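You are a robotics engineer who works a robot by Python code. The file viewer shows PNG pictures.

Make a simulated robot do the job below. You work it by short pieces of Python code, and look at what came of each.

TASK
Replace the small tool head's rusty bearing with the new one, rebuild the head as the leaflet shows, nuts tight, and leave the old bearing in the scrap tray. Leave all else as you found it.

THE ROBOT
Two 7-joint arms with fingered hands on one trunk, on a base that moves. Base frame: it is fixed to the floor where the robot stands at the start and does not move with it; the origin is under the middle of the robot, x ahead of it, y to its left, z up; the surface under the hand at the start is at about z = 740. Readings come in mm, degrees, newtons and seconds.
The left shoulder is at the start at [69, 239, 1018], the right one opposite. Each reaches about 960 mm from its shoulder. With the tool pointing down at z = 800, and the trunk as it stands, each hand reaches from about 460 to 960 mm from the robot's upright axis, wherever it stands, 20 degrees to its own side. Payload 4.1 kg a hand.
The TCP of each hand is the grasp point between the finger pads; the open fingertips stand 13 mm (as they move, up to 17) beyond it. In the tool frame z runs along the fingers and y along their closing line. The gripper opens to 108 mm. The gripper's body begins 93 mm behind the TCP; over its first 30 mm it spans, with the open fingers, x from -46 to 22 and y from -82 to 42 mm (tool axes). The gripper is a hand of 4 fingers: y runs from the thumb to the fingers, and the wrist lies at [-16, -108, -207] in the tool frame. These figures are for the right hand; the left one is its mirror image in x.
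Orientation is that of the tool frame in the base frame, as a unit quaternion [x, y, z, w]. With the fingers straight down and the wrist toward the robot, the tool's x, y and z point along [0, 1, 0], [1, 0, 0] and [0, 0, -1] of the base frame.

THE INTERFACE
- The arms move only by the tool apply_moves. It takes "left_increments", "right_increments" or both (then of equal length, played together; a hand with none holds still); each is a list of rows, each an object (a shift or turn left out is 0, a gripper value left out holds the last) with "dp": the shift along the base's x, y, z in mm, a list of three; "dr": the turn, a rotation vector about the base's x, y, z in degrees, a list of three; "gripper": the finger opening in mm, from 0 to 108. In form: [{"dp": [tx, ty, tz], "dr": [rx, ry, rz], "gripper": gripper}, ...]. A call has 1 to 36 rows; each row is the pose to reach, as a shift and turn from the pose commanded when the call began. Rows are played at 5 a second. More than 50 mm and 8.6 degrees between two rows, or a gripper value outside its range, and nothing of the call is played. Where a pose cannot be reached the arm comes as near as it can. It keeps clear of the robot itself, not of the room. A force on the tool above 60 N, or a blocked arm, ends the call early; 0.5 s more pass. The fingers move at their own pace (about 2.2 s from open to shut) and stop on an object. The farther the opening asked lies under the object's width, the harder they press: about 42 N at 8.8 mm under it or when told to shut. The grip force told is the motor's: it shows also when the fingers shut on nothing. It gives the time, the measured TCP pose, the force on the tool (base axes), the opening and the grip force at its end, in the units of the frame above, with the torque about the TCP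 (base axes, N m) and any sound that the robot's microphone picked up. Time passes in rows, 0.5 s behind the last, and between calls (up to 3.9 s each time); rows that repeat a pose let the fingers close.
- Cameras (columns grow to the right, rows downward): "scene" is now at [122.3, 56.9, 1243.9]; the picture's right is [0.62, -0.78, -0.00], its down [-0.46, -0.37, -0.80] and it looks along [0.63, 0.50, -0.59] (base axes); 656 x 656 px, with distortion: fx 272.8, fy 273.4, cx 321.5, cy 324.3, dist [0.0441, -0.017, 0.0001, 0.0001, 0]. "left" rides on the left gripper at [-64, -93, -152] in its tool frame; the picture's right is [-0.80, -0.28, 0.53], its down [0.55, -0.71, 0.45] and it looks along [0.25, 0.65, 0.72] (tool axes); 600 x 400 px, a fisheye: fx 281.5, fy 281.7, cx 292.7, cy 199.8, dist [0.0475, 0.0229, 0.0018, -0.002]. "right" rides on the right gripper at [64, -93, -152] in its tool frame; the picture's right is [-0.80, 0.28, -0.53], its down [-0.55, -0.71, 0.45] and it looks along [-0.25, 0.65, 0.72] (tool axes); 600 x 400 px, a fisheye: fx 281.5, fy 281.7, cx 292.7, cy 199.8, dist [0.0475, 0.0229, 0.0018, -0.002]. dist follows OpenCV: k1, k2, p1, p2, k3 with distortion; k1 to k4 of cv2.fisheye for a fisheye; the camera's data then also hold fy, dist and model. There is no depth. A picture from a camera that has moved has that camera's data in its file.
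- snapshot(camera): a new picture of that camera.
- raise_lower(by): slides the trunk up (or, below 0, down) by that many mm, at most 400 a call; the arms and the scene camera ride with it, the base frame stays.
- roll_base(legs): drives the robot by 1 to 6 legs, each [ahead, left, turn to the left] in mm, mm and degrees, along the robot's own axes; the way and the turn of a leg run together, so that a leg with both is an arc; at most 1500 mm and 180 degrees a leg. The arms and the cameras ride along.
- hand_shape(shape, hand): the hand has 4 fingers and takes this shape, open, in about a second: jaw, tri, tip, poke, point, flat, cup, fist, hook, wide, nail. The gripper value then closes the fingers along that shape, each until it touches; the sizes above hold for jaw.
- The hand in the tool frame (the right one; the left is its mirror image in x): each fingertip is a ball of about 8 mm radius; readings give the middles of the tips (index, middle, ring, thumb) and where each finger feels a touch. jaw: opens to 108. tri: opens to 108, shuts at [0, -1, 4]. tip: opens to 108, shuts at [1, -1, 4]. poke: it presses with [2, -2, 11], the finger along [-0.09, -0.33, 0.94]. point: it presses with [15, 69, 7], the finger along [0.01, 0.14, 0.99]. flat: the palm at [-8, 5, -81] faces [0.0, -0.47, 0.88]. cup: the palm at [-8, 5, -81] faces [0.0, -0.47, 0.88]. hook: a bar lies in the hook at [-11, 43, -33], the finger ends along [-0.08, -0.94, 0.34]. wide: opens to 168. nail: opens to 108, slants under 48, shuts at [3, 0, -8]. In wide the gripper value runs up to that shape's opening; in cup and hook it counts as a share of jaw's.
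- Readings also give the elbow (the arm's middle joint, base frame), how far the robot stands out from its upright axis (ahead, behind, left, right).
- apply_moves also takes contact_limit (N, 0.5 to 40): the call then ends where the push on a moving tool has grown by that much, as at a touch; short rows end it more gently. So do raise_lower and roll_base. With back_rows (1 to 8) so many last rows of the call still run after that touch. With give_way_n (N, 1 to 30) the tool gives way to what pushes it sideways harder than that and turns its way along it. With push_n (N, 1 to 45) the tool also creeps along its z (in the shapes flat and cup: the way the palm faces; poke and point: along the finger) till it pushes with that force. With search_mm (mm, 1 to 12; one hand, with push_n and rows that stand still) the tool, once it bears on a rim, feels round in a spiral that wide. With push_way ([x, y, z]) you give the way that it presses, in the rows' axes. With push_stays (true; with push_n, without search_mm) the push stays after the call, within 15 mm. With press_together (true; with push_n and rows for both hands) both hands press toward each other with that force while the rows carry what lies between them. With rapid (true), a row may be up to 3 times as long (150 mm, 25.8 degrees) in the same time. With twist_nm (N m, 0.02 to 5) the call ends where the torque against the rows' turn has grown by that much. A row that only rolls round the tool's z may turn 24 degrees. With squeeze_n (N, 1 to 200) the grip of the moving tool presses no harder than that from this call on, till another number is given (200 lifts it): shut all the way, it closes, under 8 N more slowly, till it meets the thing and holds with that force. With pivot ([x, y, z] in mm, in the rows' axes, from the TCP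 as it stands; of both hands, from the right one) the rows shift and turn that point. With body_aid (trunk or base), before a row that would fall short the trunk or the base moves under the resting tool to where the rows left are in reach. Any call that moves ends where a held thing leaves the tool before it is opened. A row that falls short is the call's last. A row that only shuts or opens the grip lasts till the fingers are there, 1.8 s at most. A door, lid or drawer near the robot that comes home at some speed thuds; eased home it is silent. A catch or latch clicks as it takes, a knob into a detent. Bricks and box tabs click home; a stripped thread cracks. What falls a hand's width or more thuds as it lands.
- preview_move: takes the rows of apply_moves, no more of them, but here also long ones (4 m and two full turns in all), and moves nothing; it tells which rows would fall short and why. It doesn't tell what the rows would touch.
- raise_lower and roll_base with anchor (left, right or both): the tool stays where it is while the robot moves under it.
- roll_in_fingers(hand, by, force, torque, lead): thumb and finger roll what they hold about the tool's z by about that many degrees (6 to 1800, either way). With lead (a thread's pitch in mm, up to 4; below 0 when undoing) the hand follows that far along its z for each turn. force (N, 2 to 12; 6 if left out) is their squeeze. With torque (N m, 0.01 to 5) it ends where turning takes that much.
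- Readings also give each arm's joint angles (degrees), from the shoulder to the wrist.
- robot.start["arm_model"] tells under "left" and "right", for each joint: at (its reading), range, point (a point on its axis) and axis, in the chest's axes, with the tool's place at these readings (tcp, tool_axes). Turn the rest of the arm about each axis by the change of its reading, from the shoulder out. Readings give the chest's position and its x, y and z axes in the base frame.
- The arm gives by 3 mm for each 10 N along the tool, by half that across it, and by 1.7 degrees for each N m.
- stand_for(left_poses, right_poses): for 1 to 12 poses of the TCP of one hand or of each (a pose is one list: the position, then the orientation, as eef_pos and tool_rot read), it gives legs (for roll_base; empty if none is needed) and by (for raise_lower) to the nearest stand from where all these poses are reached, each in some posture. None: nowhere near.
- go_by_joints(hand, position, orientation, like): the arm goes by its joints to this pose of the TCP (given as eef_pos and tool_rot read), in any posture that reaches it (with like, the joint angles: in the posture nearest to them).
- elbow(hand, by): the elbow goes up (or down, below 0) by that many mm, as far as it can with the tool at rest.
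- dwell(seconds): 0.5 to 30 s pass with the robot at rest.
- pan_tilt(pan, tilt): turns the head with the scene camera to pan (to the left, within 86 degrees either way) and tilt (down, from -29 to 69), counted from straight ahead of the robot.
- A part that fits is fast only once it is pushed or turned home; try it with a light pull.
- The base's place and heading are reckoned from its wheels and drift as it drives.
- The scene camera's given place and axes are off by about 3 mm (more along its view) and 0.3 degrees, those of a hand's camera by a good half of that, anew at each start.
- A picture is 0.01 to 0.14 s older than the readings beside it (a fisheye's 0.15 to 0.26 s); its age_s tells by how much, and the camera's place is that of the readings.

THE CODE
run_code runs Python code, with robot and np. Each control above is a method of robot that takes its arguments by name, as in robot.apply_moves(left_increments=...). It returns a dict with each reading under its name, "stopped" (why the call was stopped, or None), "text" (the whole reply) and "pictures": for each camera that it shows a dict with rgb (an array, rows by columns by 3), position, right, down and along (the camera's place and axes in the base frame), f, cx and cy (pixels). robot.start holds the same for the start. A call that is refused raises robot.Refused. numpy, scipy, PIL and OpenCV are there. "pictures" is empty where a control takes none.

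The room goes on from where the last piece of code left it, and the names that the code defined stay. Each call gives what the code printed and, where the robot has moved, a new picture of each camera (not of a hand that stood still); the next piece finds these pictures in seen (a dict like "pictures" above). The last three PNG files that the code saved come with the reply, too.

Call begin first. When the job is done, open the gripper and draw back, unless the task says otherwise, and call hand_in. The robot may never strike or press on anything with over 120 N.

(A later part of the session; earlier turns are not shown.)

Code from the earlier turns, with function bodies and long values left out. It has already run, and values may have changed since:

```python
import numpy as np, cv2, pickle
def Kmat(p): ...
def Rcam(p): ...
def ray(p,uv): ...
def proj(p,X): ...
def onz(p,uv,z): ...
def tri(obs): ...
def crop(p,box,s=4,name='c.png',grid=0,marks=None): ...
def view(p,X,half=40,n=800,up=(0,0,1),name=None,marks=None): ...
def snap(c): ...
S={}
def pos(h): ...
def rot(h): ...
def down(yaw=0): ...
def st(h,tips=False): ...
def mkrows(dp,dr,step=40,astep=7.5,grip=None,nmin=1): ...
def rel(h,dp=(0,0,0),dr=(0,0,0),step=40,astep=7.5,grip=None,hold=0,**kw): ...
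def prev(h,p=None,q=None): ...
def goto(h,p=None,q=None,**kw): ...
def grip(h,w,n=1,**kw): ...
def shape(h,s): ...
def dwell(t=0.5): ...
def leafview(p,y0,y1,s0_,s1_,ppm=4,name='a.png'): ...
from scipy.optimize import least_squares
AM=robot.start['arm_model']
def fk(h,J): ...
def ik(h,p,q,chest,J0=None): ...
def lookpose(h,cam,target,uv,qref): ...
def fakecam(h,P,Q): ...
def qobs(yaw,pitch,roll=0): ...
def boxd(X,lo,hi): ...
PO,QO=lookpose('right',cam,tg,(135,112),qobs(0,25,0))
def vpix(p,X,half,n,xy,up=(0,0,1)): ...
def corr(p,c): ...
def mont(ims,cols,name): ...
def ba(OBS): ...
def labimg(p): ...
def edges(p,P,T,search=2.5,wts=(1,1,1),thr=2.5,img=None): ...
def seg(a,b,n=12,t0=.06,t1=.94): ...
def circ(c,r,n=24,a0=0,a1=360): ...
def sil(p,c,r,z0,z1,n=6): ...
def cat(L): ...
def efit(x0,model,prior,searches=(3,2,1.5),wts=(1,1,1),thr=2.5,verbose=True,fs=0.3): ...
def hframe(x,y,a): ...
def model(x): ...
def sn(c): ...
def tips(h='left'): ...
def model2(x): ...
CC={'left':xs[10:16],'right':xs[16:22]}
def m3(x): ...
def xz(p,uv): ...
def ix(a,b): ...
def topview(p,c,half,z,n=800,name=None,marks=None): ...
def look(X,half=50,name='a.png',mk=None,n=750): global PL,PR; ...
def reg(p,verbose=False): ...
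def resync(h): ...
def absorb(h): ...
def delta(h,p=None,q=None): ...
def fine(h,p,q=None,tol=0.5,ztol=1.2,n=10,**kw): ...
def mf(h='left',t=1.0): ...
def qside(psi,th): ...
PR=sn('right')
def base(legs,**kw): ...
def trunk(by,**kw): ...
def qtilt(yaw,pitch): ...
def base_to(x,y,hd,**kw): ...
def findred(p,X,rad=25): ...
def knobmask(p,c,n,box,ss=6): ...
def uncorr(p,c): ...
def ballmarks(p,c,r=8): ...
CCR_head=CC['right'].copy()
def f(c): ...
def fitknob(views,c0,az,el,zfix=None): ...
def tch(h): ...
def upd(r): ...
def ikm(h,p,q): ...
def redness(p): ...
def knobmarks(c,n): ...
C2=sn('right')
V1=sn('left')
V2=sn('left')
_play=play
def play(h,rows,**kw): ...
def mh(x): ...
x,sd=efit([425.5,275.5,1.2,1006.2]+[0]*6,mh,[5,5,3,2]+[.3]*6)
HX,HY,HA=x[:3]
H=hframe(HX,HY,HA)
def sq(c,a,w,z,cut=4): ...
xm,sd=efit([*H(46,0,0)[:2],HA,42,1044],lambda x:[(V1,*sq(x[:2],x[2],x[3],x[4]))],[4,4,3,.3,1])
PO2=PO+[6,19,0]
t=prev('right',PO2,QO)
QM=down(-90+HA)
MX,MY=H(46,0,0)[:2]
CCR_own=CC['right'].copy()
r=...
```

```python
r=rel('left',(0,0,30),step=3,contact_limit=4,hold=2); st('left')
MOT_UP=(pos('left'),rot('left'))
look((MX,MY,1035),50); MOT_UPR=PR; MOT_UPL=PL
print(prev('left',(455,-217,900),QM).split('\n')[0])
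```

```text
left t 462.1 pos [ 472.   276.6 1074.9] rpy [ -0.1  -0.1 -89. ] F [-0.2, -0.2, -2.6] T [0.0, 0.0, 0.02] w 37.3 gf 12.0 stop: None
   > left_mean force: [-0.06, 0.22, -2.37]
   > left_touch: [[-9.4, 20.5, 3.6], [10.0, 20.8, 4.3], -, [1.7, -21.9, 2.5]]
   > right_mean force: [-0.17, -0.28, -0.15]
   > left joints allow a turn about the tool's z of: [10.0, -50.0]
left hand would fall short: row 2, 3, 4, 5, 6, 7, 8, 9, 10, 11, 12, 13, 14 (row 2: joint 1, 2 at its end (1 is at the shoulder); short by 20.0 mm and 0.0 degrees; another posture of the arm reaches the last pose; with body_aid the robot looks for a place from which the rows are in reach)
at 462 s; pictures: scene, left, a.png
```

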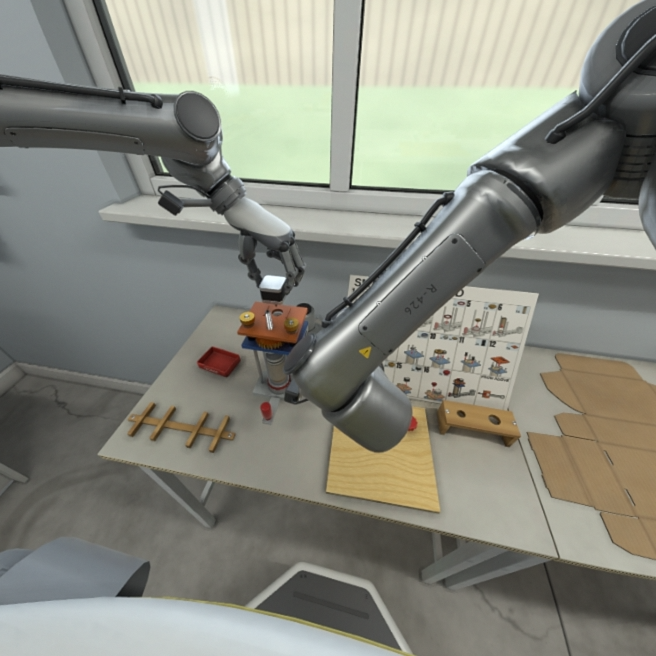

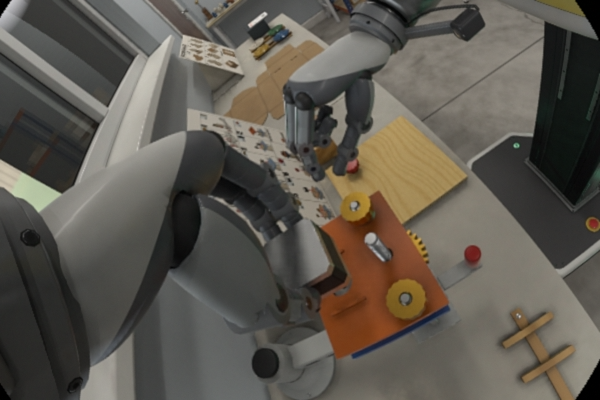

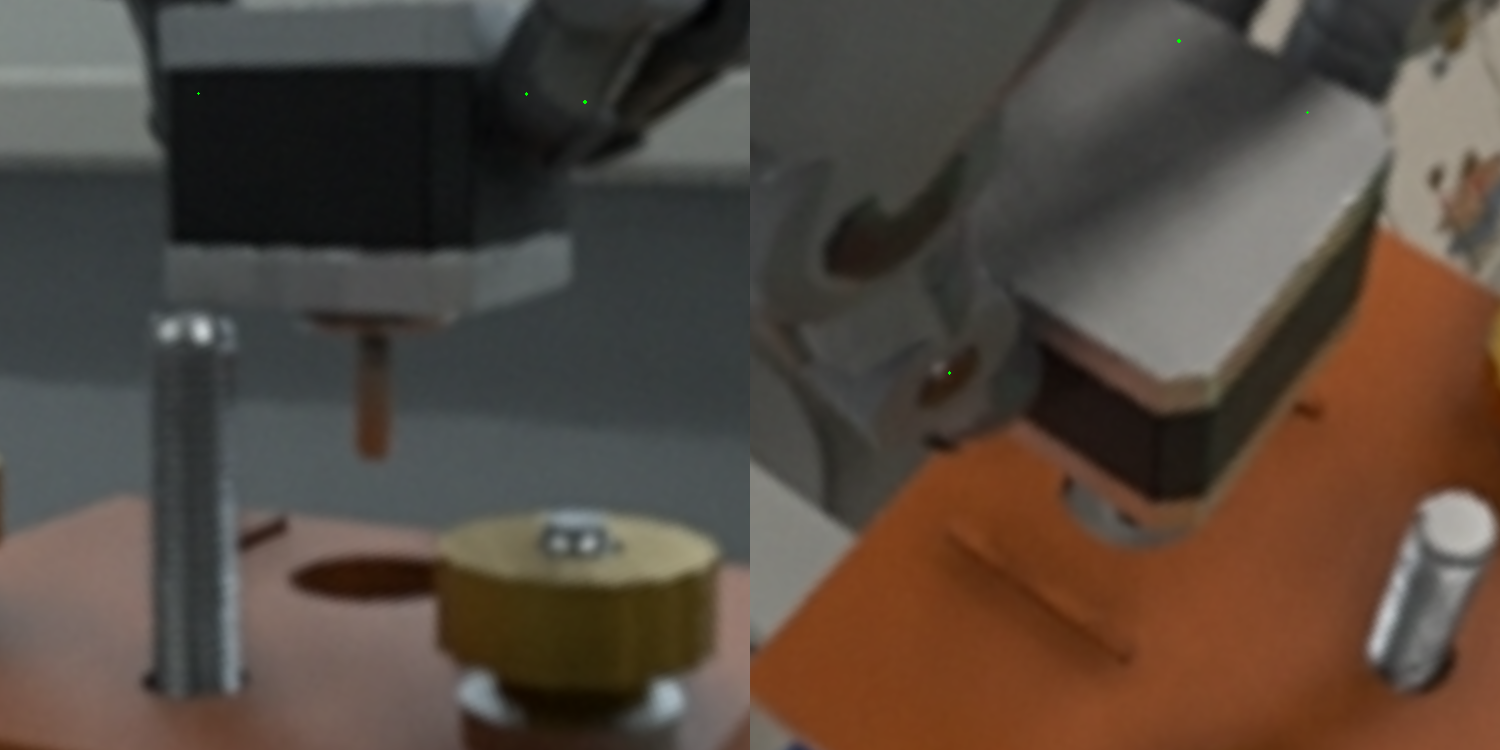

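```python
CH=np.array(S['chest position'])
def ikj(h,p,q,J0,fix={}):
    m=AM[h]; rg=np.array(m['range']); J0=np.array(J0,float)
    def f(J):
        a,b,_=fk(h,J); return np.r_[a-(np.array(p)-CH),(b*q.inv()).as_rotvec(degrees=True)*3,0.002*(J-J0),[3*(J[k]-v) for k,v in fix.items()]]
    s=least_squares(f,np.clip(J0,rg[:,0]+1,rg[:,1]-1),bounds=(rg[:,0],rg[:,1]),max_nfev=80)
    return s.x,np.linalg.norm(s.fun[:6])
print(ikj('left',pos('left'),rot('left'),[115,37,-106,106,146,-50,-54]))
for P,y in [((330,560,1150),-45),((300,520,1100),-45),((330,480,1100),-20),((330,560,1100),0),((300,500,1150),-70)]:
    for j1 in (-20,100):
        J,e=ikj('left',P,down(y),[j1,90,50-j1,120,110,-80,0],{0:j1,1:90}); print(P,y,J,'%.1f'%e)
rel('left',(0,0,50),step=15)
print(robot.preview_move(left_increments=mkrows(*delta('left',(330,520,1150),down(-45))))['text'])
```

```text
(array([ 121. ,   74.9, -111.1,  112.3,  148.2,  -49.7,  -53.4]), np.float64(4.7575775579144525e-05))
(330, 560, 1150) -45 [-20.   90.   57.2 118.6 121.  -86.5 -13. ] 0.1
(330, 560, 1150) -45 [100.  112.1 -77.8 111.  132.3 -83.8 -23. ] 50.2
(300, 520, 1100) -45 [-21.3  86.2  55.5 130.3 118.1 -84.3  -6.6] 12.0
(300, 520, 1100) -45 [100.  114.6 -82.2 125.2 128.5 -75.6 -16.5] 58.2
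(330, 480, 1100) -20 [-20.3  89.   51.1 142.1  98.3 -77.3  29.4] 3.4
(330, 480, 1100) -20 [100.  110.7 -79.  140.8 102.3 -72.8  32.4] 54.6
(330, 560, 1100) 0 [-21.2  86.2  51.6 137.3  88.9 -87.7  39.4] 12.2
(330, 560, 1100) 0 [100.2 114.3 -83.9 135.5  94.  -79.2  42.9] 60.9
(300, 500, 1150) -70 [-19.5  92.   57.7 121.9 135.7 -87.5 -29.6] 5.9
(300, 500, 1150) -70 [100.  110.  -74.7 116.3 143.7 -87.3 -38.5] 45.8
every row is in reach
left fingertips at the last pose, as now bent (base frame): [[342.0, 495.0, 1145.0], [354.0, 510.0, 1146.0], [345.0, 543.0, 1221.0], [311.0, 541.0, 1147.0]]
at 463 s; pictures: scene, left
```

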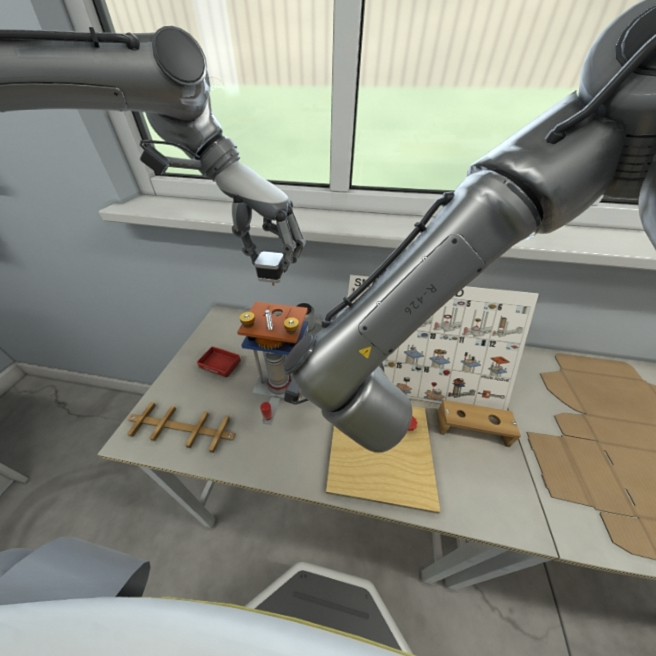

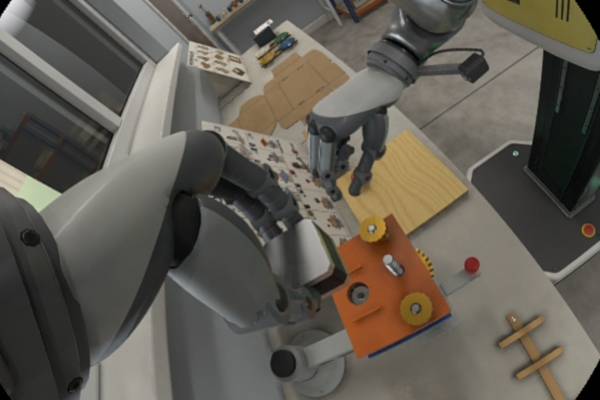

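```python
TOPL=sn('left')
for P,y in [((340,520,1150),-45),((380,560,1130),-45),((330,450,1130),-60)]:
    J=np.array(S['left_joint angles']); J,e=ikj('left',P,down(y),J); print(P,y,J)
    for j1 in range(-40,130,20):
        J,e=ikj('left',P,down(y),J,{0:j1}); print('    ',J,'%.1f'%e,'elbow',fk('left',J)[2][3]+CH)
```

```text
(340, 520, 1150) -45 [-61.   98.3  86.9 121.3 125.8 -70.3 -14.9]
     [-40.   96.8  70.1 122.  123.8 -74.7 -11.9] 0.0 elbow [ -33.2  695.4 1234.1]
     [-20.   93.3  55.4 122.9 121.1 -80.7  -8.3] 0.0 elbow [ -15.1  702.  1199.3]
     [ -0.   85.9  43.8 124.1 117.  -90.8  -3.1] 0.0 elbow [  21.3  704.6 1146.5]
     [  20.    71.5   38.9  125.5  111.7 -109.6    4.6] 0.0 elbow [ 100.2  684.  1071.1]
     [  29.7   69.7   32.4  123.4  111.  -115.     7.6] 23.0 elbow [ 141.4  673.  1078.8]
     [  41.1   77.7   14.5  118.   114.  -115.     8.2] 61.8 elbow [ 155.1  676.2 1146.2]
     [ 80.  123.7 -59.7 125.7 134.2 -63.5 -22.1] 0.0 elbow [ -59.3  664.6 1308.8]
     [100.  122.6 -76.8 126.6 129.6 -67.3 -18.6] 0.0 elbow [ -52.9  675.3 1282.9]
     [120.  122.8 -94.  127.  125.5 -71.2 -15.6] 0.0 elbow [ -44.9  682.9 1258.3]
(380, 560, 1130) -45 [-62.1 102.4  80.7 111.8 126.2 -68.  -23.9]
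     [-40.  100.8  61.9 112.6 124.3 -71.2 -21.5] 0.0 elbow [ -14.1  692.1 1250.3]
     [-20.   97.2  46.5 113.8 121.1 -76.1 -18.3] 0.0 elbow [  -3.7  699.  1219.8]
     [ -0.   88.8  35.3 115.4 115.1 -86.2 -13. ] 0.0 elbow [  24.3  704.2 1162.7]
     [  20.    71.3   33.4  117.1  105.5 -107.9   -5.6] 0.0 elbow [ 102.9  682.8 1068.6]
     [  29.8   68.4   28.1  113.9  103.7 -115.    -3.4] 21.9 elbow [ 147.   668.9 1070.5]
     [  41.6   77.2    8.4  105.1  108.9 -115.    -4.8] 62.4 elbow [ 160.7  673.8 1143. ]
     [ 80.  118.6 -65.4 117.  132.  -63.6 -28.2] 0.0 elbow [ -25.   673.2 1302.3]
     [100.  118.2 -83.5 117.6 128.4 -66.1 -26. ] 0.0 elbow [ -22.6  679.2 1285.9]
     [ 120.   118.6 -101.5  117.8  124.9  -68.6  -24. ] 0.0 elbow [ -19.4  683.9 1269.2]
(330, 450, 1130) -60 [-58.4 102.5  83.9 127.  131.9 -66.7 -22.3]
     [-40.  101.4  67.9 127.5 131.  -69.  -20.3] 0.0 elbow [ -12.8  690.5 1256.3]
     [-20.   98.6  51.4 128.4 129.2 -72.8 -17.1] 0.0 elbow [  -1.9  696.8 1230.7]
     [ -0.   91.7  37.6 129.8 125.6 -80.6 -11.6] 0.0 elbow [  23.4  703.2 1183. ]
     [ 20.   74.5  31.8 131.5 119.6 -99.5  -1.1] 0.0 elbow [  97.2  688.2 1087.8]
     [  33.4   63.    29.8  131.1  117.9 -115.     7.6] 14.6 elbow [ 174.6  651.4 1051.1]
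     [  42.5   68.3   17.3  128.4  119.2 -115.     9.7] 47.8 elbow [ 192.9  654.6 1103.3]
     [ 80.  119.  -57.5 132.  138.1 -62.1 -27.6] 0.0 elbow [ -29.3  671.  1306.5]
     [100.  118.3 -76.2 132.8 134.6 -64.5 -25. ] 0.0 elbow [ -24.8  677.9 1289.3]
     [120.  118.5 -95.1 133.1 131.4 -66.9 -22.8] 0.0 elbow [ -20.   683.  1272.8]
at 463 s; pictures: none, as the robot has not moved
```

```python
r=goto('left',(390,500,1180),down(-60),step=25,hold=2); st('left',1)
JA=np.array(S['left_joint angles'])
for j1 in (70,90,110,130):
    JB,e=ikj('left',pos('left'),rot('left'),[j1,110,JA[2]+JA[0]-j1,*JA[3:]],{0:j1})
    dev=[fk('left',JA+(JB-JA)*t) for t in np.linspace(0,1,21)]
    d=np.array([x[0]+CH-pos('left') for x in dev]); print(JB,'%.1f'%e,'dev min',d.min(0),'max',d.max(0),'tilt %.0f'%max(np.degrees((x[1]*rot('left').inv()).magnitude()) for x in dev))
```

```text
left t 466.4 pos [ 389.7  501.7 1178.3] rpy [  0.1  -0.  -59.9] F [-0.2, -0.1, -2.0] T [0.0, -0.03, 0.03] w 36.3 gf 11.1 stop: None
   tips [[-10.0, 24.9, 4.5], [10.0, 26.0, 5.4], [27.7, -4.9, -71.5], [2.4, -28.0, 2.8]] J [-44.6, 109.8, 72.1, 108.0, 135.9, -75.4, -30.1] elb [26.1, 675.3, 1292.9]
   > left_mean force: [-0.03, 0.03, -2.41]
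   > left_touch: [[-9.8, 20.2, 3.8], [9.7, 20.2, 3.6], -, [1.9, -21.7, 2.9]]
   > right_mean force: [-0.07, 0.08, 0.0]
   > left joints allow a turn about the tool's z of: [110.0, -190.0]
[ 70.  110.5 -43.9 113.1 137.7 -74.1 -31.5] 0.0 dev min [-4.1 -1.9 -1.1] max [1.3 2.8 7.8] tilt 2
[ 90.  110.5 -64.1 113.9 136.7 -74.1 -31.3] 0.0 dev min [-4.1 -1.9 -1.1] max [2.9 6.2 7.8] tilt 2
[110.  110.5 -84.4 114.2 135.5 -74.2 -31.2] 0.0 dev min [-4.1 -1.9 -0.8] max [ 5.1 10.4  7.8] tilt 3
[ 130.   110.6 -104.7  114.1  134.3  -74.4  -31.1] 0.0 dev min [-4.1 -1.9  0. ] max [ 7.5 15.3  7.8] tilt 3
at 466 s; pictures: scene, left
```

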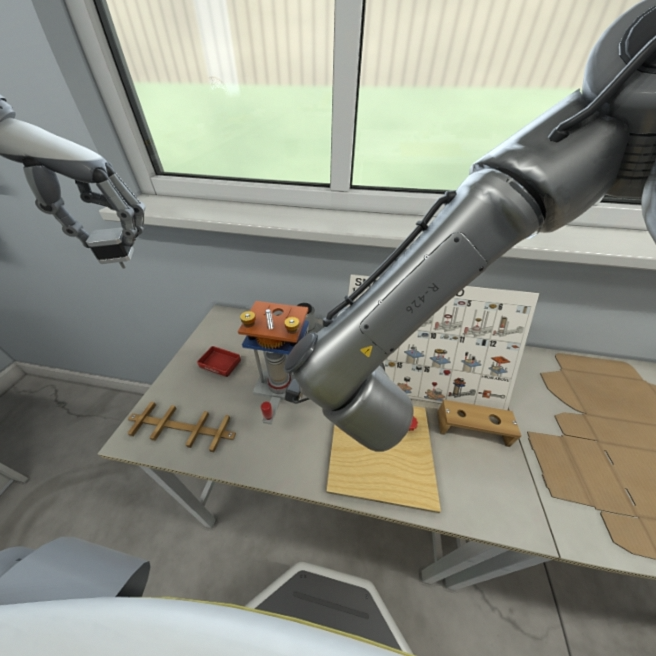

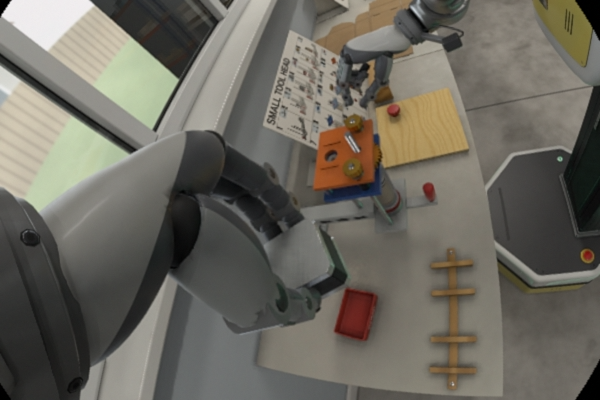

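```python
JB,e=ikj('left',pos('left'),rot('left'),[110,110,-84,*JA[3:]],{0:110})
r=upd(robot.go_by_joints(hand='left',position=pos('left').tolist(),orientation=rot('left').as_quat().tolist(),like=JB.tolist())); resync('left'); st('left',1)
def right_away():
    goto('right',(420,60,1000),qobs(0,25),step=30); r=goto('right',(400,-200,1000),down(0)); r=goto('right',(380,-470,960),down(-10)); st('right',1)
def right_obs():
    goto('right',(400,-200,1000),down(0)); r=goto('right',(420,60,1000),qobs(0,25))
    if not r['stopped']: goto('right',PO2,QO,step=20,hold=2)
    st('right')
right_away()
r=goto('left',(430,300,1150),down(-75),step=25); st('left',1)
print(prev('left',(440,-100,1050),QM).split('\n')[0])
```

```text
left t 472.1 pos [ 389.5  502.5 1179.1] rpy [  0.3   0.2 -59.6] F [-0.4, -0.5, -2.6] T [0.01, 0.02, 0.01] w 36.8 gf 11.5 stop: None
   tips [[-10.0, 24.9, 4.5], [9.1, 25.3, 4.4], [27.7, -4.9, -71.5], [2.4, -28.0, 2.8]] J [53.0, 111.5, -25.7, 112.6, 138.6, -74.5, -30.9] elb [26.9, 672.6, 1298.6]
   > left_touch: [[-10.2, 20.6, 4.2], [9.4, 19.9, 3.9], -, [2.5, -22.1, 3.3]]
right t 477.0 pos [ 380.  -473.5  960.2] rpy [-0.   0.2 -9.7] F [0.3, -0.4, -0.1] T [0.02, -0.02, 0.01] w 10.2 gf 0.1 stop: None
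   tips [[0.9, 13.6, 3.4], [-9.5, -4.1, -50.9], [-26.6, -8.3, -60.4], [0.1, -14.0, 2.5]] J [110.2, 122.8, -122.8, 109.8, -93.7, 42.2, -161.3] elb [-50.8, -518.9, 1246.4]
   > left_touch: [[-9.2, 19.9, 4.8], [9.6, 20.5, 3.9], -, [2.6, -21.8, 3.2]]
   > right joints allow a turn about the tool's z of: [340.0, 0.0]
left t 480.1 pos [ 430.6  300.  1146.7] rpy [ -0.4  -0.2 -75.2] F [0.7, -0.9, -4.7] T [-0.01, 0.04, 0.01] w 36.3 gf 12.6 stop: None
   tips [[-10.0, 24.9, 4.5], [10.6, 25.7, 4.6], [27.7, -4.9, -71.5], [2.4, -28.0, 2.8]] J [69.0, 79.3, -29.9, 122.7, 120.7, -77.5, -8.3] elb [209.4, 647.3, 1213.3]
   > left_touch: [[-10.4, 20.1, 3.3], [9.7, 20.1, 3.7], -, [2.5, -21.8, 3.2]]
   > left joints allow a turn about the tool's z of: [170.0, -210.0]
every row is in reach
at 480 s; pictures: scene, right, left
```

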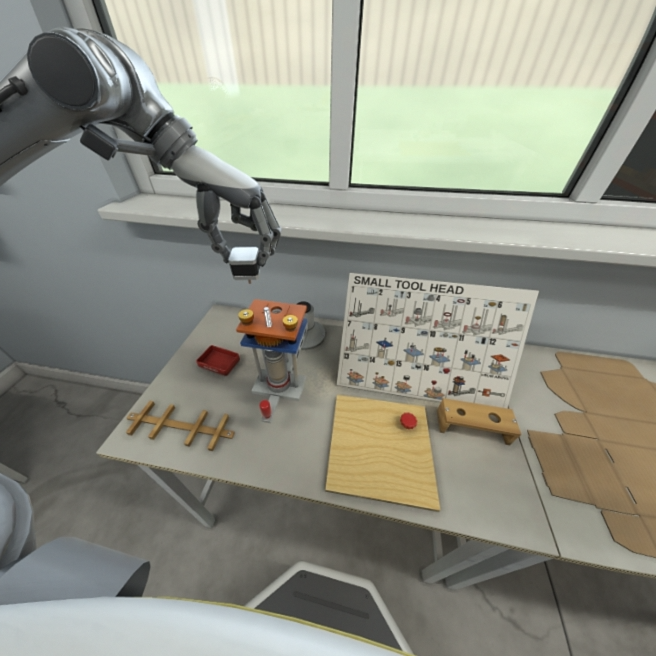

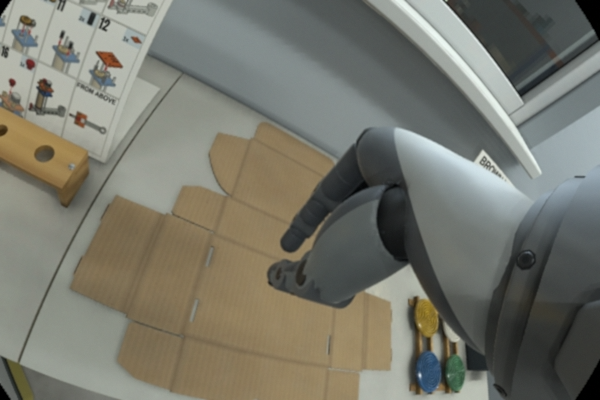

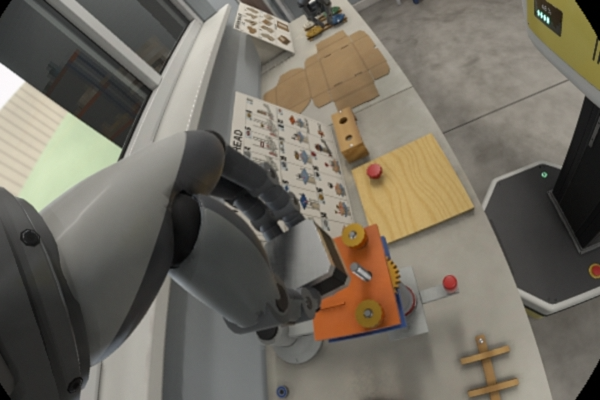

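```python
def armclr(h='left',J=None):
    pts=fk(h,S[h+'_joint angles'] if J is None else J)[2]+np.array(S['chest position'])
    X=np.concatenate([np.linspace(pts[i],pts[i+1],12) for i in range(1,6)])
    d=np.linalg.norm(np.maximum(np.maximum(np.array((398,214,740))-X,X-np.array((502,338,1043))),0),axis=1)
    return round(float(d.min()))
for P in [(420,100,1130),(420,-100,1050),(430,-190,950)]:
    r=goto('left',P,QM,step=25); st('left',1); print('   arm axis to head',armclr())
    if r['stopped'] or armclr()<110: break
```

```text
left t 482.6 pos [ 419.6   99.2 1129.5] rpy [ -0.1   0.  -89.2] F [-0.2, 0.3, -2.6] T [0.01, 0.05, 0.02] w 36.3 gf 12.3 stop: None
   tips [[-10.0, 24.9, 4.5], [8.6, 26.1, 3.6], [27.7, -4.9, -71.5], [2.4, -28.0, 2.8]] J [81.9, 52.5, -42.6, 123.1, 107.8, -74.6, 2.7] elb [344.6, 515.6, 1204.2]
   > left_touch: [[-10.3, 19.4, 4.4], [10.0, 19.7, 3.7], -, [2.0, -22.3, 3.1]]
   > left joints allow a turn about the tool's z of: [170.0, -210.0]
   arm axis to head 228
left t 485.0 pos [ 420.7  -99.4 1049.8] rpy [ -0.1   0.  -89.2] F [0.5, 0.3, -2.7] T [-0.01, -0.05, -0.01] w 36.3 gf 11.5 stop: None
   tips [[-10.0, 24.9, 4.5], [8.6, 26.1, 3.6], [27.7, -4.9, -71.5], [2.4, -28.0, 2.8]] J [86.3, 25.4, -58.2, 110.4, 85.6, -67.5, 13.5] elb [402.9, 343.1, 1165.6]
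   > left_touch: [[-9.9, 19.6, 3.8], [8.3, 20.1, 4.0], -, [2.6, -22.5, 2.9]]
   > left joints allow a turn about the tool's z of: [140.0, -160.0]
   arm axis to head 127
left t 486.7 pos [ 428.8 -190.6  949.3] rpy [ -0.1   0.1 -89.2] F [0.5, 0.0, -3.1] T [0.01, -0.01, 0.02] w 36.7 gf 12.0 stop: None
   tips [[-10.0, 24.9, 4.5], [9.9, 25.9, 3.4], [27.7, -4.9, -71.5], [2.4, -28.0, 2.8]] J [83.5, 11.7, -67.3, 96.3, 75.9, -60.3, 11.3] elb [397.2, 258.9, 1116.7]
   > left_touch: [[-9.1, 20.1, 3.6], [9.8, 19.7, 4.0], -, [2.0, -22.2, 3.7]]
   > left joints allow a turn about the tool's z of: [80.0, -150.0]
   arm axis to head 75
at 487 s; pictures: scene, left
```

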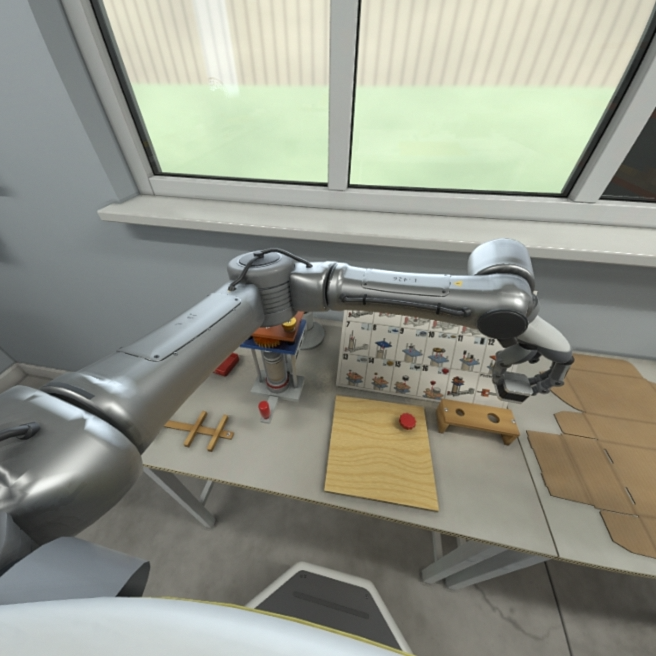

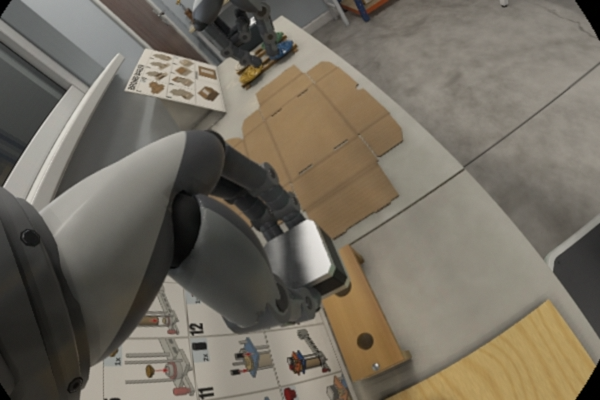

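```python
def elb(by,h='left'):
    r=upd(robot.elbow(hand=h,by=by)); resync(h); print('elbow',S[h+'_elbow'],S[h+'_joint angles'],'clr',armclr(h),r['stopped']); return r
elb(160); st('left')
for P in [(440,-205,920),(450,-215,890)]:
    r=goto('left',P,QM,step=10,hold=2); st('left',1); print('   arm axis to head',armclr())
    if r['stopped'] or armclr()<125: break
```

```text
elbow [381.4, 242.7, 1268.9] [107.9, 16.4, -94.1, 96.9, 96.0, -29.9, 14.2] clr 212 None
left t 488.0 pos [ 429.1 -191.   949.8] rpy [ -0.1  -0.1 -89.2] F [-0.5, 0.0, -3.1] T [0.02, -0.01, 0.03] w 36.7 gf 12.0 stop: None
   > left_touch: [[-10.0, 19.9, 3.9], [10.4, 20.5, 4.3], -, [1.8, -22.1, 3.0]]
left t 490.5 pos [ 440.3 -204.1  918.6] rpy [ -0.2   0.  -88.5] F [0.6, -0.8, -2.3] T [-0.01, 0.0, -0.01] w 36.7 gf 12.3 stop: None
   tips [[-10.0, 24.9, 4.5], [9.9, 25.9, 3.4], [27.7, -4.9, -71.5], [2.4, -28.0, 2.8]] J [105.0, 12.8, -94.9, 92.0, 94.9, -29.8, 12.7] elb [388.2, 223.1, 1244.3]
   > left_mean force: [0.09, 0.18, -2.37]
   > left_touch: [[-9.9, 19.4, 3.8], [9.4, 19.9, 4.1], -, [2.1, -22.3, 2.8]]
   > right_mean force: [0.13, -0.31, -0.32]
   > left joints allow a turn about the tool's z of: [70.0, 0.0]
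   arm axis to head 190
left t 492.2 pos [ 451.4 -216.   891.4] rpy [ -0.2   0.  -88.5] F [-0.5, -0.3, -2.3] T [-0.03, 0.01, 0.03] w 36.7 gf 11.9 stop: None
   tips [[-10.0, 24.9, 4.5], [9.9, 25.9, 3.4], [27.7, -4.9, -71.5], [2.4, -28.0, 2.8]] J [102.7, 9.5, -95.9, 87.0, 95.7, -29.2, 9.6] elb [383.6, 205.4, 1220.8]
   > left_mean force: [0.26, 0.14, -2.47]
   > left_touch: [[-10.2, 20.3, 3.8], [9.9, 19.7, 4.2], -, [2.0, -21.9, 2.7]]
   > right_mean force: [-0.27, -0.13, 0.02]
   > left joints allow a turn about the tool's z of: [60.0, 0.0]
   arm axis to head 172
at 492 s; pictures: scene, left
```

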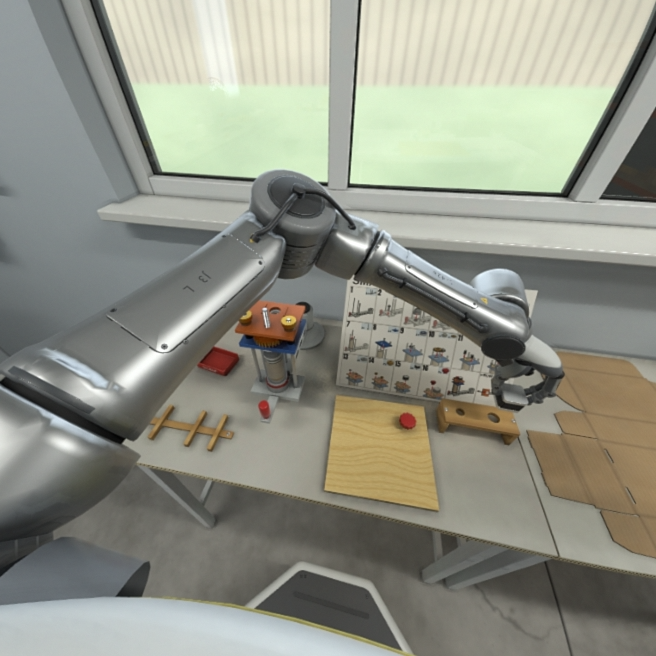

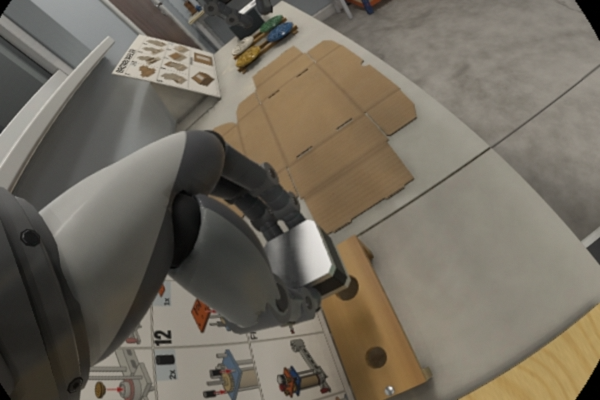

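```python
D1=sn('left'); labimg(D1)
C2c=C2
print(tri([(D1,(376,357)),(C2,(162.5,230.5))]))
xb,sd=efit([*onz(D1,(376,357),789)[:2],9.2],lambda x:[(D1,*circ((x[0],x[1],789),x[2],20))],[3,3,1]); print(xb)
xB,sd=efit([xb[0]+1.3,xb[1]-70.5,12.4],lambda x:[(D1,*circ((x[0],x[1],789),x[2],14,60,220))],[2,2,.5]); print(xB)
r=goto('right',(430,-400,860),qobs(45,30),step=20,hold=2); dwell(0.5); st('right',1)
CC['right']=CCR_own; D2=sn('right'); CC['right']=CCR_head
shaft=pos('left')+rot('left').apply([0,-1,49]); print(shaft)
mk=np.r_[circ((xB[0],xB[1],789),12.4)[0],[shaft]]
mont([view(D2,(453,-217,810),70,700,marks=mk),view(D1,(453,-200,790),70,700,marks=mk)],2,'a.png')
```

```text
(array([ 450.4, -147.3,  795. ]), [array([1.7, 1.1]), array([ 2.1, -0.5])])
n/med res [(20, 0.11)]
[ 453.4 -149.4    9.6]
n/med res [(14, 0.08)]
[ 454.6 -221.7   12.4]
   !! right hand out of reach, approached as far as the arm can: row 2 (row 2: joint 7 at its end (1 is at the shoulder); short by 12.0 mm and 6.0 degrees)
right t 494.4 pos [ 384.7 -463.9  947.8] rpy [ 1.9 -3.8 -3.1] F [0.1, -0.7, 0.0] T [-0.03, 0.04, -0.01] w 10.2 gf 0.0 stop: None
   tips [[0.9, 13.6, 3.4], [-9.5, -4.1, -50.9], [-26.6, -8.3, -60.4], [0.1, -14.0, 2.5]] J [120.0, 125.6, -134.4, 109.6, -90.4, 36.2, -171.9] elb [-60.5, -520.1, 1224.4]
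   > left_mean force: [-0.03, 0.21, -2.37]
   > left_touch: [[-9.8, 20.0, 3.8], [10.1, 19.9, 3.7], -, [2.6, -21.9, 3.2]]
   > right_mean force: [0.44, -0.03, 0.39]
[ 451.1 -215.   842.5]
at 494 s; pictures: scene, right, a.png
```

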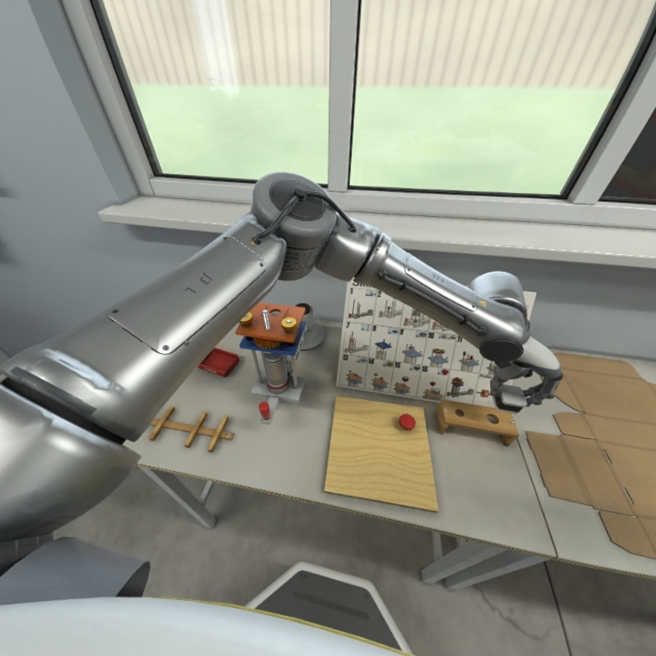

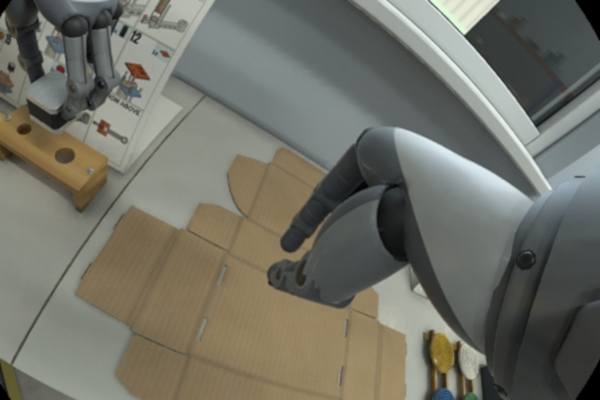

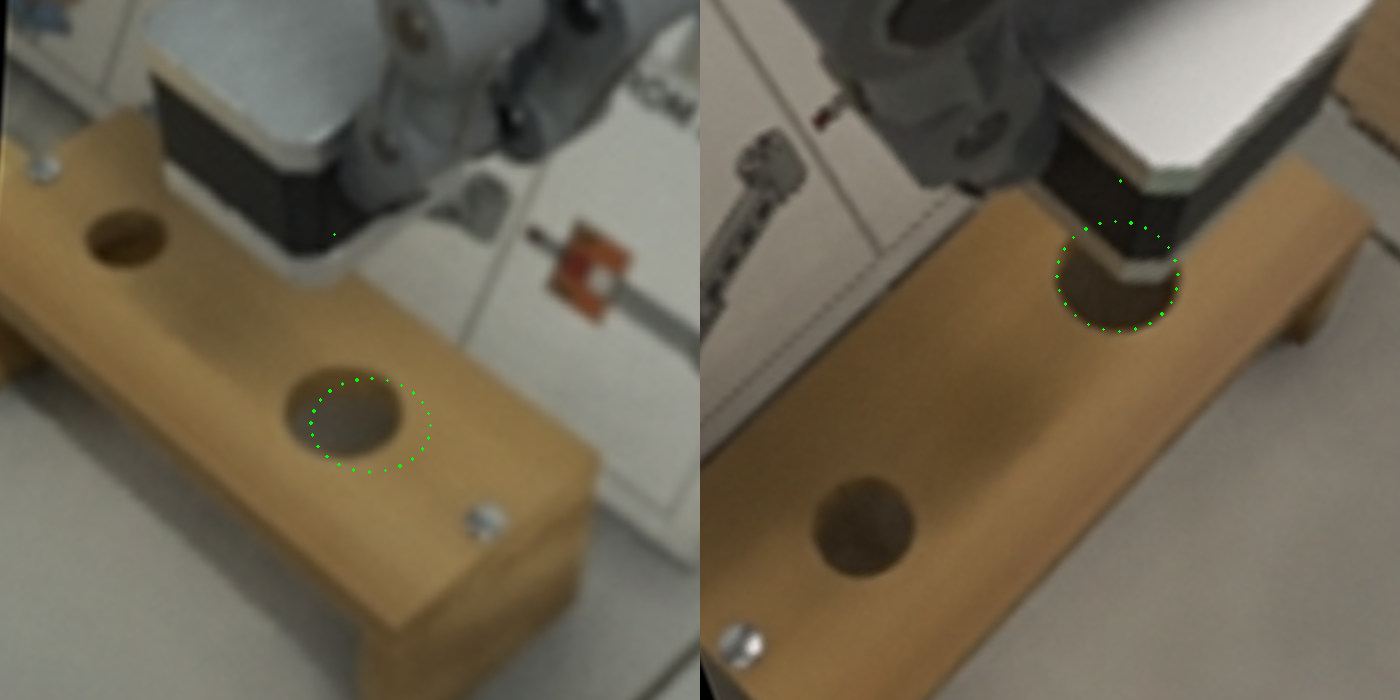

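```python
r=goto('left',(451.7,-218.3,850),QM,step=8,contact_limit=4,hold=2); st('left',1); print(armclr())
if not r['stopped'] and armclr()>115:
    r=goto('left',(451.7,-218.3,833),QM,step=3,contact_limit=3); st('left'); print(armclr())
    if not r['stopped']: r=rel('left',(0,0,-16),step=1.2,contact_limit=4); st('left',1); print(mf(), armclr())
CC['right']=CCR_own; D3=sn('right'); CC['right']=CCR_head
mont([view(D3,(451,-217,810),50,700),view(sn('left'),(451,-217,810),50,700)],2,'a.png')
```

```text
left t 496.9 pos [ 452.5 -217.8  849.6] rpy [  0.2   0.1 -89.2] F [1.4, 0.1, -2.9] T [0.01, 0.01, 0.02] w 36.1 gf 12.1 stop: None
   tips [[-9.2, 25.0, 5.3], [9.9, 25.9, 3.4], [27.7, -4.9, -71.5], [2.4, -28.0, 2.8]] J [98.8, 6.7, -98.4, 84.3, 91.9, -27.1, 9.5] elb [386.0, 201.1, 1193.8]
   > left_mean force: [-0.19, -0.26, -2.56]
   > left_touch: [[-9.2, 20.0, 4.0], [10.8, 20.0, 4.3], -, [0.9, -21.8, 3.1]]
   > right_mean force: [-0.11, 0.26, 0.01]
   > left joints allow a turn about the tool's z of: [0.0, 0.0]
147
left t 498.6 pos [ 453.1 -217.7  833.4] rpy [  0.2   0.1 -89.2] F [0.6, -0.1, -3.1] T [0.06, 0.01, 0.02] w 36.0 gf 12.2 stop: None
   > left_touch: [[-10.4, 19.3, 3.6], [9.6, 19.4, 5.8], -, [2.6, -22.6, 3.2]]
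   > left joints allow a turn about the tool's z of: [0.0, 0.0]
139
left t 500.9 pos [ 453.9 -216.5  825.2] rpy [  0.2  -0.  -89.2] F [0.3, -2.4, -0.5] T [-0.07, 0.03, -0.01] w 36.4 gf 12.2 stop: stopped in row 9 (left hand): the force on the tool changed by as much as was asked; the commanded pose now lies on the row's line, as far along as the tool got
   tips [[-9.8, 25.2, 4.2], [8.9, 25.7, 4.8], [27.7, -4.9, -71.5], [2.4, -28.0, 2.8]] J [97.3, 5.7, -100.0, 82.9, 91.0, -25.5, 9.3] elb [386.3, 198.5, 1178.5]
   > left_touch: [[-10.4, 19.1, 3.3], [8.5, 21.6, 4.8], -, [2.6, -22.2, 2.4]]
   > left joints allow a turn about the tool's z of: [0.0, 0.0]
   > stopped in row 9 (left hand): the force on the tool changed by as much as was asked; the commanded pose now lies on the row's line, as far along as the tool got
[-0.3 -2.6 -1.6] 133
at 502 s; pictures: scene, left, a.png
```

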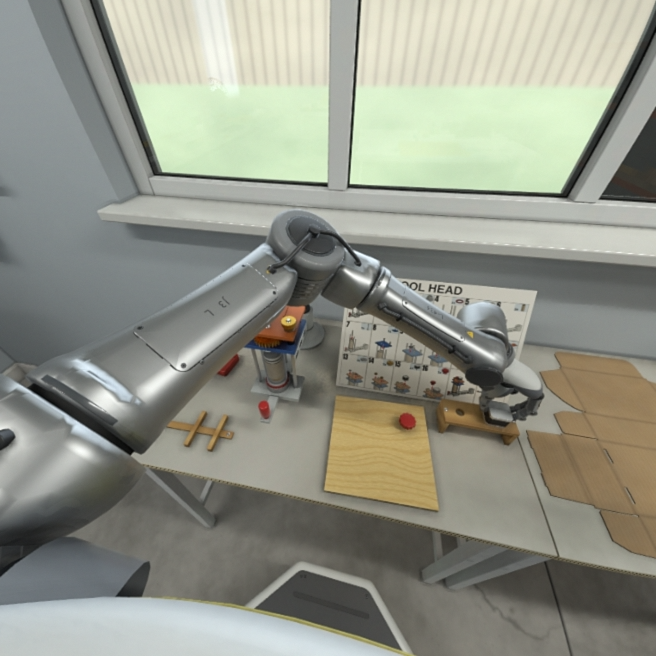

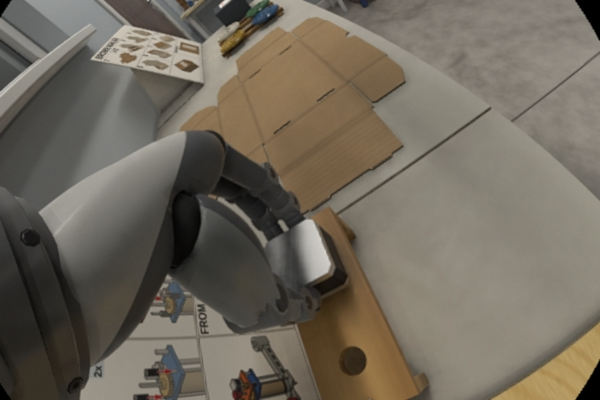

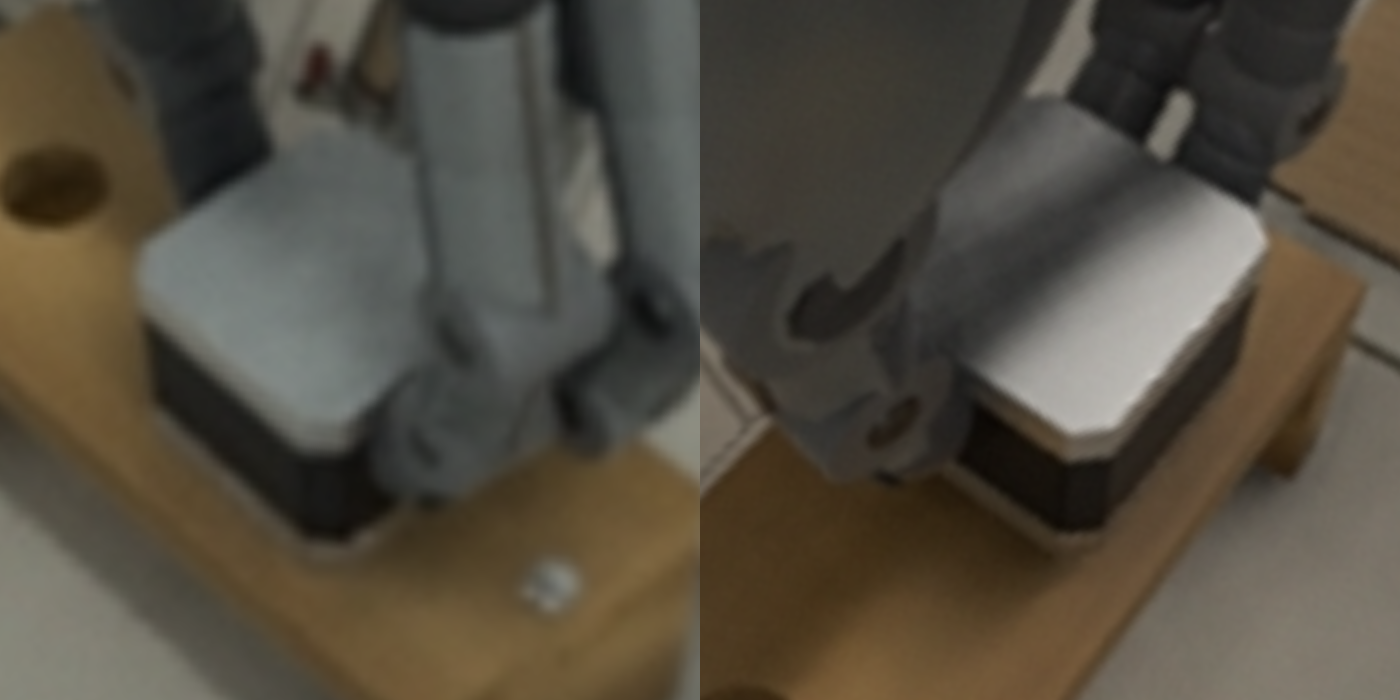

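```python
r=rel('left',(-1,-1.5,0),hold=2,free=False); print(pos('left'),r['left_mean force'])
for i in range(4):
    r=rel('left',(0,0,-1.1),hold=2,free=False); print(pos('left'),r['left_mean force'],armclr())
    if r['left_mean force'][2]>0.5: break
```

```text
[ 451.8 -218.9  826.4] [1.22, 0.75, -0.12]
[ 452.3 -219.1  825.9] [2.19, 1.73, 1.25] 134
at 504 s; pictures: scene
```

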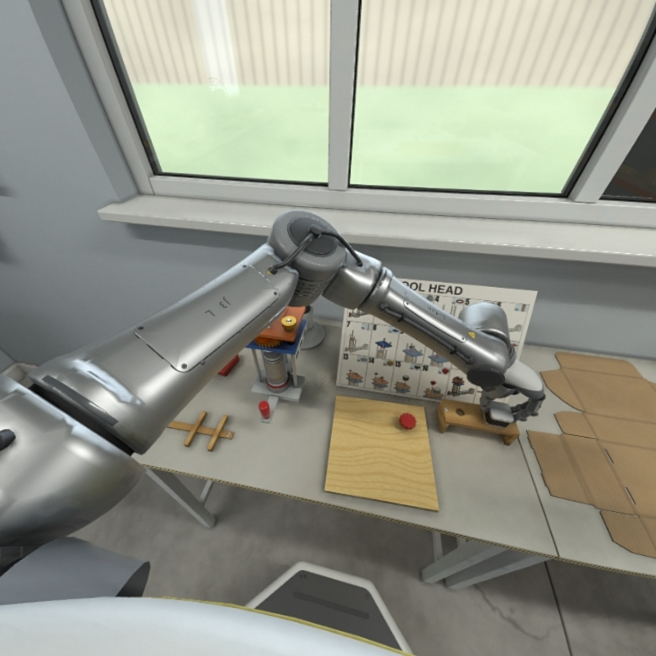

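```python
MOT_B=(pos('left'),rot('left'),S['left_joint angles'])
grip('left',60); st('left'); dwell(0.5); MOT_BP=sn('left'); MOT_B2=pos('left')
r=rel('left',(0,0,70),step=10,hold=2); dwell(0.5); st('left',1); D4=sn('left')
view(D4,(452,-218,815),50,700,name='a.png')
for P in [(430,-190,960),(420,-100,1060),(420,100,1130),(HX,HY,1130)]:
    r=goto('left',P,QM if P[1]<200 else down(-70),step=30); print(pos('left'),S['left_elbow'],armclr())
    if r['stopped'] or armclr()<110: break
st('left',1)
```

```text
left t 506.5 pos [ 451.5 -219.6  825.8] rpy [  0.2   0.1 -89.2] F [0.5, 0.7, 0.2] T [0.01, -0.02, 0.01] w 59.2 gf 0.1 stop: None
   > left_mean force: [0.12, 0.1, -0.58]
   > right_mean force: [-0.17, 0.03, -0.01]
   > left joints allow a turn about the tool's z of: [0.0, 0.0]
left t 509.4 pos [ 451.4 -218.2  894.7] rpy [  0.2   0.1 -89.2] F [0.6, -0.9, -0.1] T [-0.01, 0.01, -0.02] w 59.8 gf 0.1 stop: None
   tips [[-9.8, 38.3, 4.4], [9.1, 37.2, 5.9], [27.3, -7.7, -61.2], [3.6, -37.7, 2.8]] J [101.8, 8.8, -94.5, 85.8, 95.3, -30.9, 8.3] elb [388.0, 204.5, 1219.5]
   > left_mean force: [-0.14, -0.15, 0.0]
   > right_mean force: [0.03, 0.0, 0.23]
[ 430.7 -189.9  960.9] [382.2, 242.0, 1272.6] 212
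[ 419.7 -102.1 1058.6] [367.6, 341.3, 1335.3] 266
[ 418.    99.4 1128.3] [291.3, 526.2, 1341.8] 256
[ 423.7  274.  1127.1] [168.6, 636.2, 1316.1] 252
left t 515.9 pos [ 423.7  274.  1127.1] rpy [ -0.4  -0.2 -69.7] F [-0.4, -1.0, 0.0] T [0.01, 0.01, 0.02] w 59.8 gf 0.0 stop: None
   tips [[-9.8, 38.3, 4.4], [9.1, 37.2, 5.9], [27.3, -7.7, -61.2], [3.6, -37.7, 2.8]] J [104.3, 88.4, -77.5, 129.1, 124.0, -54.8, -8.3] elb [168.6, 636.2, 1316.1]
   > left joints allow a turn about the tool's z of: [180.0, -40.0]
at 516 s; pictures: scene, left, a.png
```

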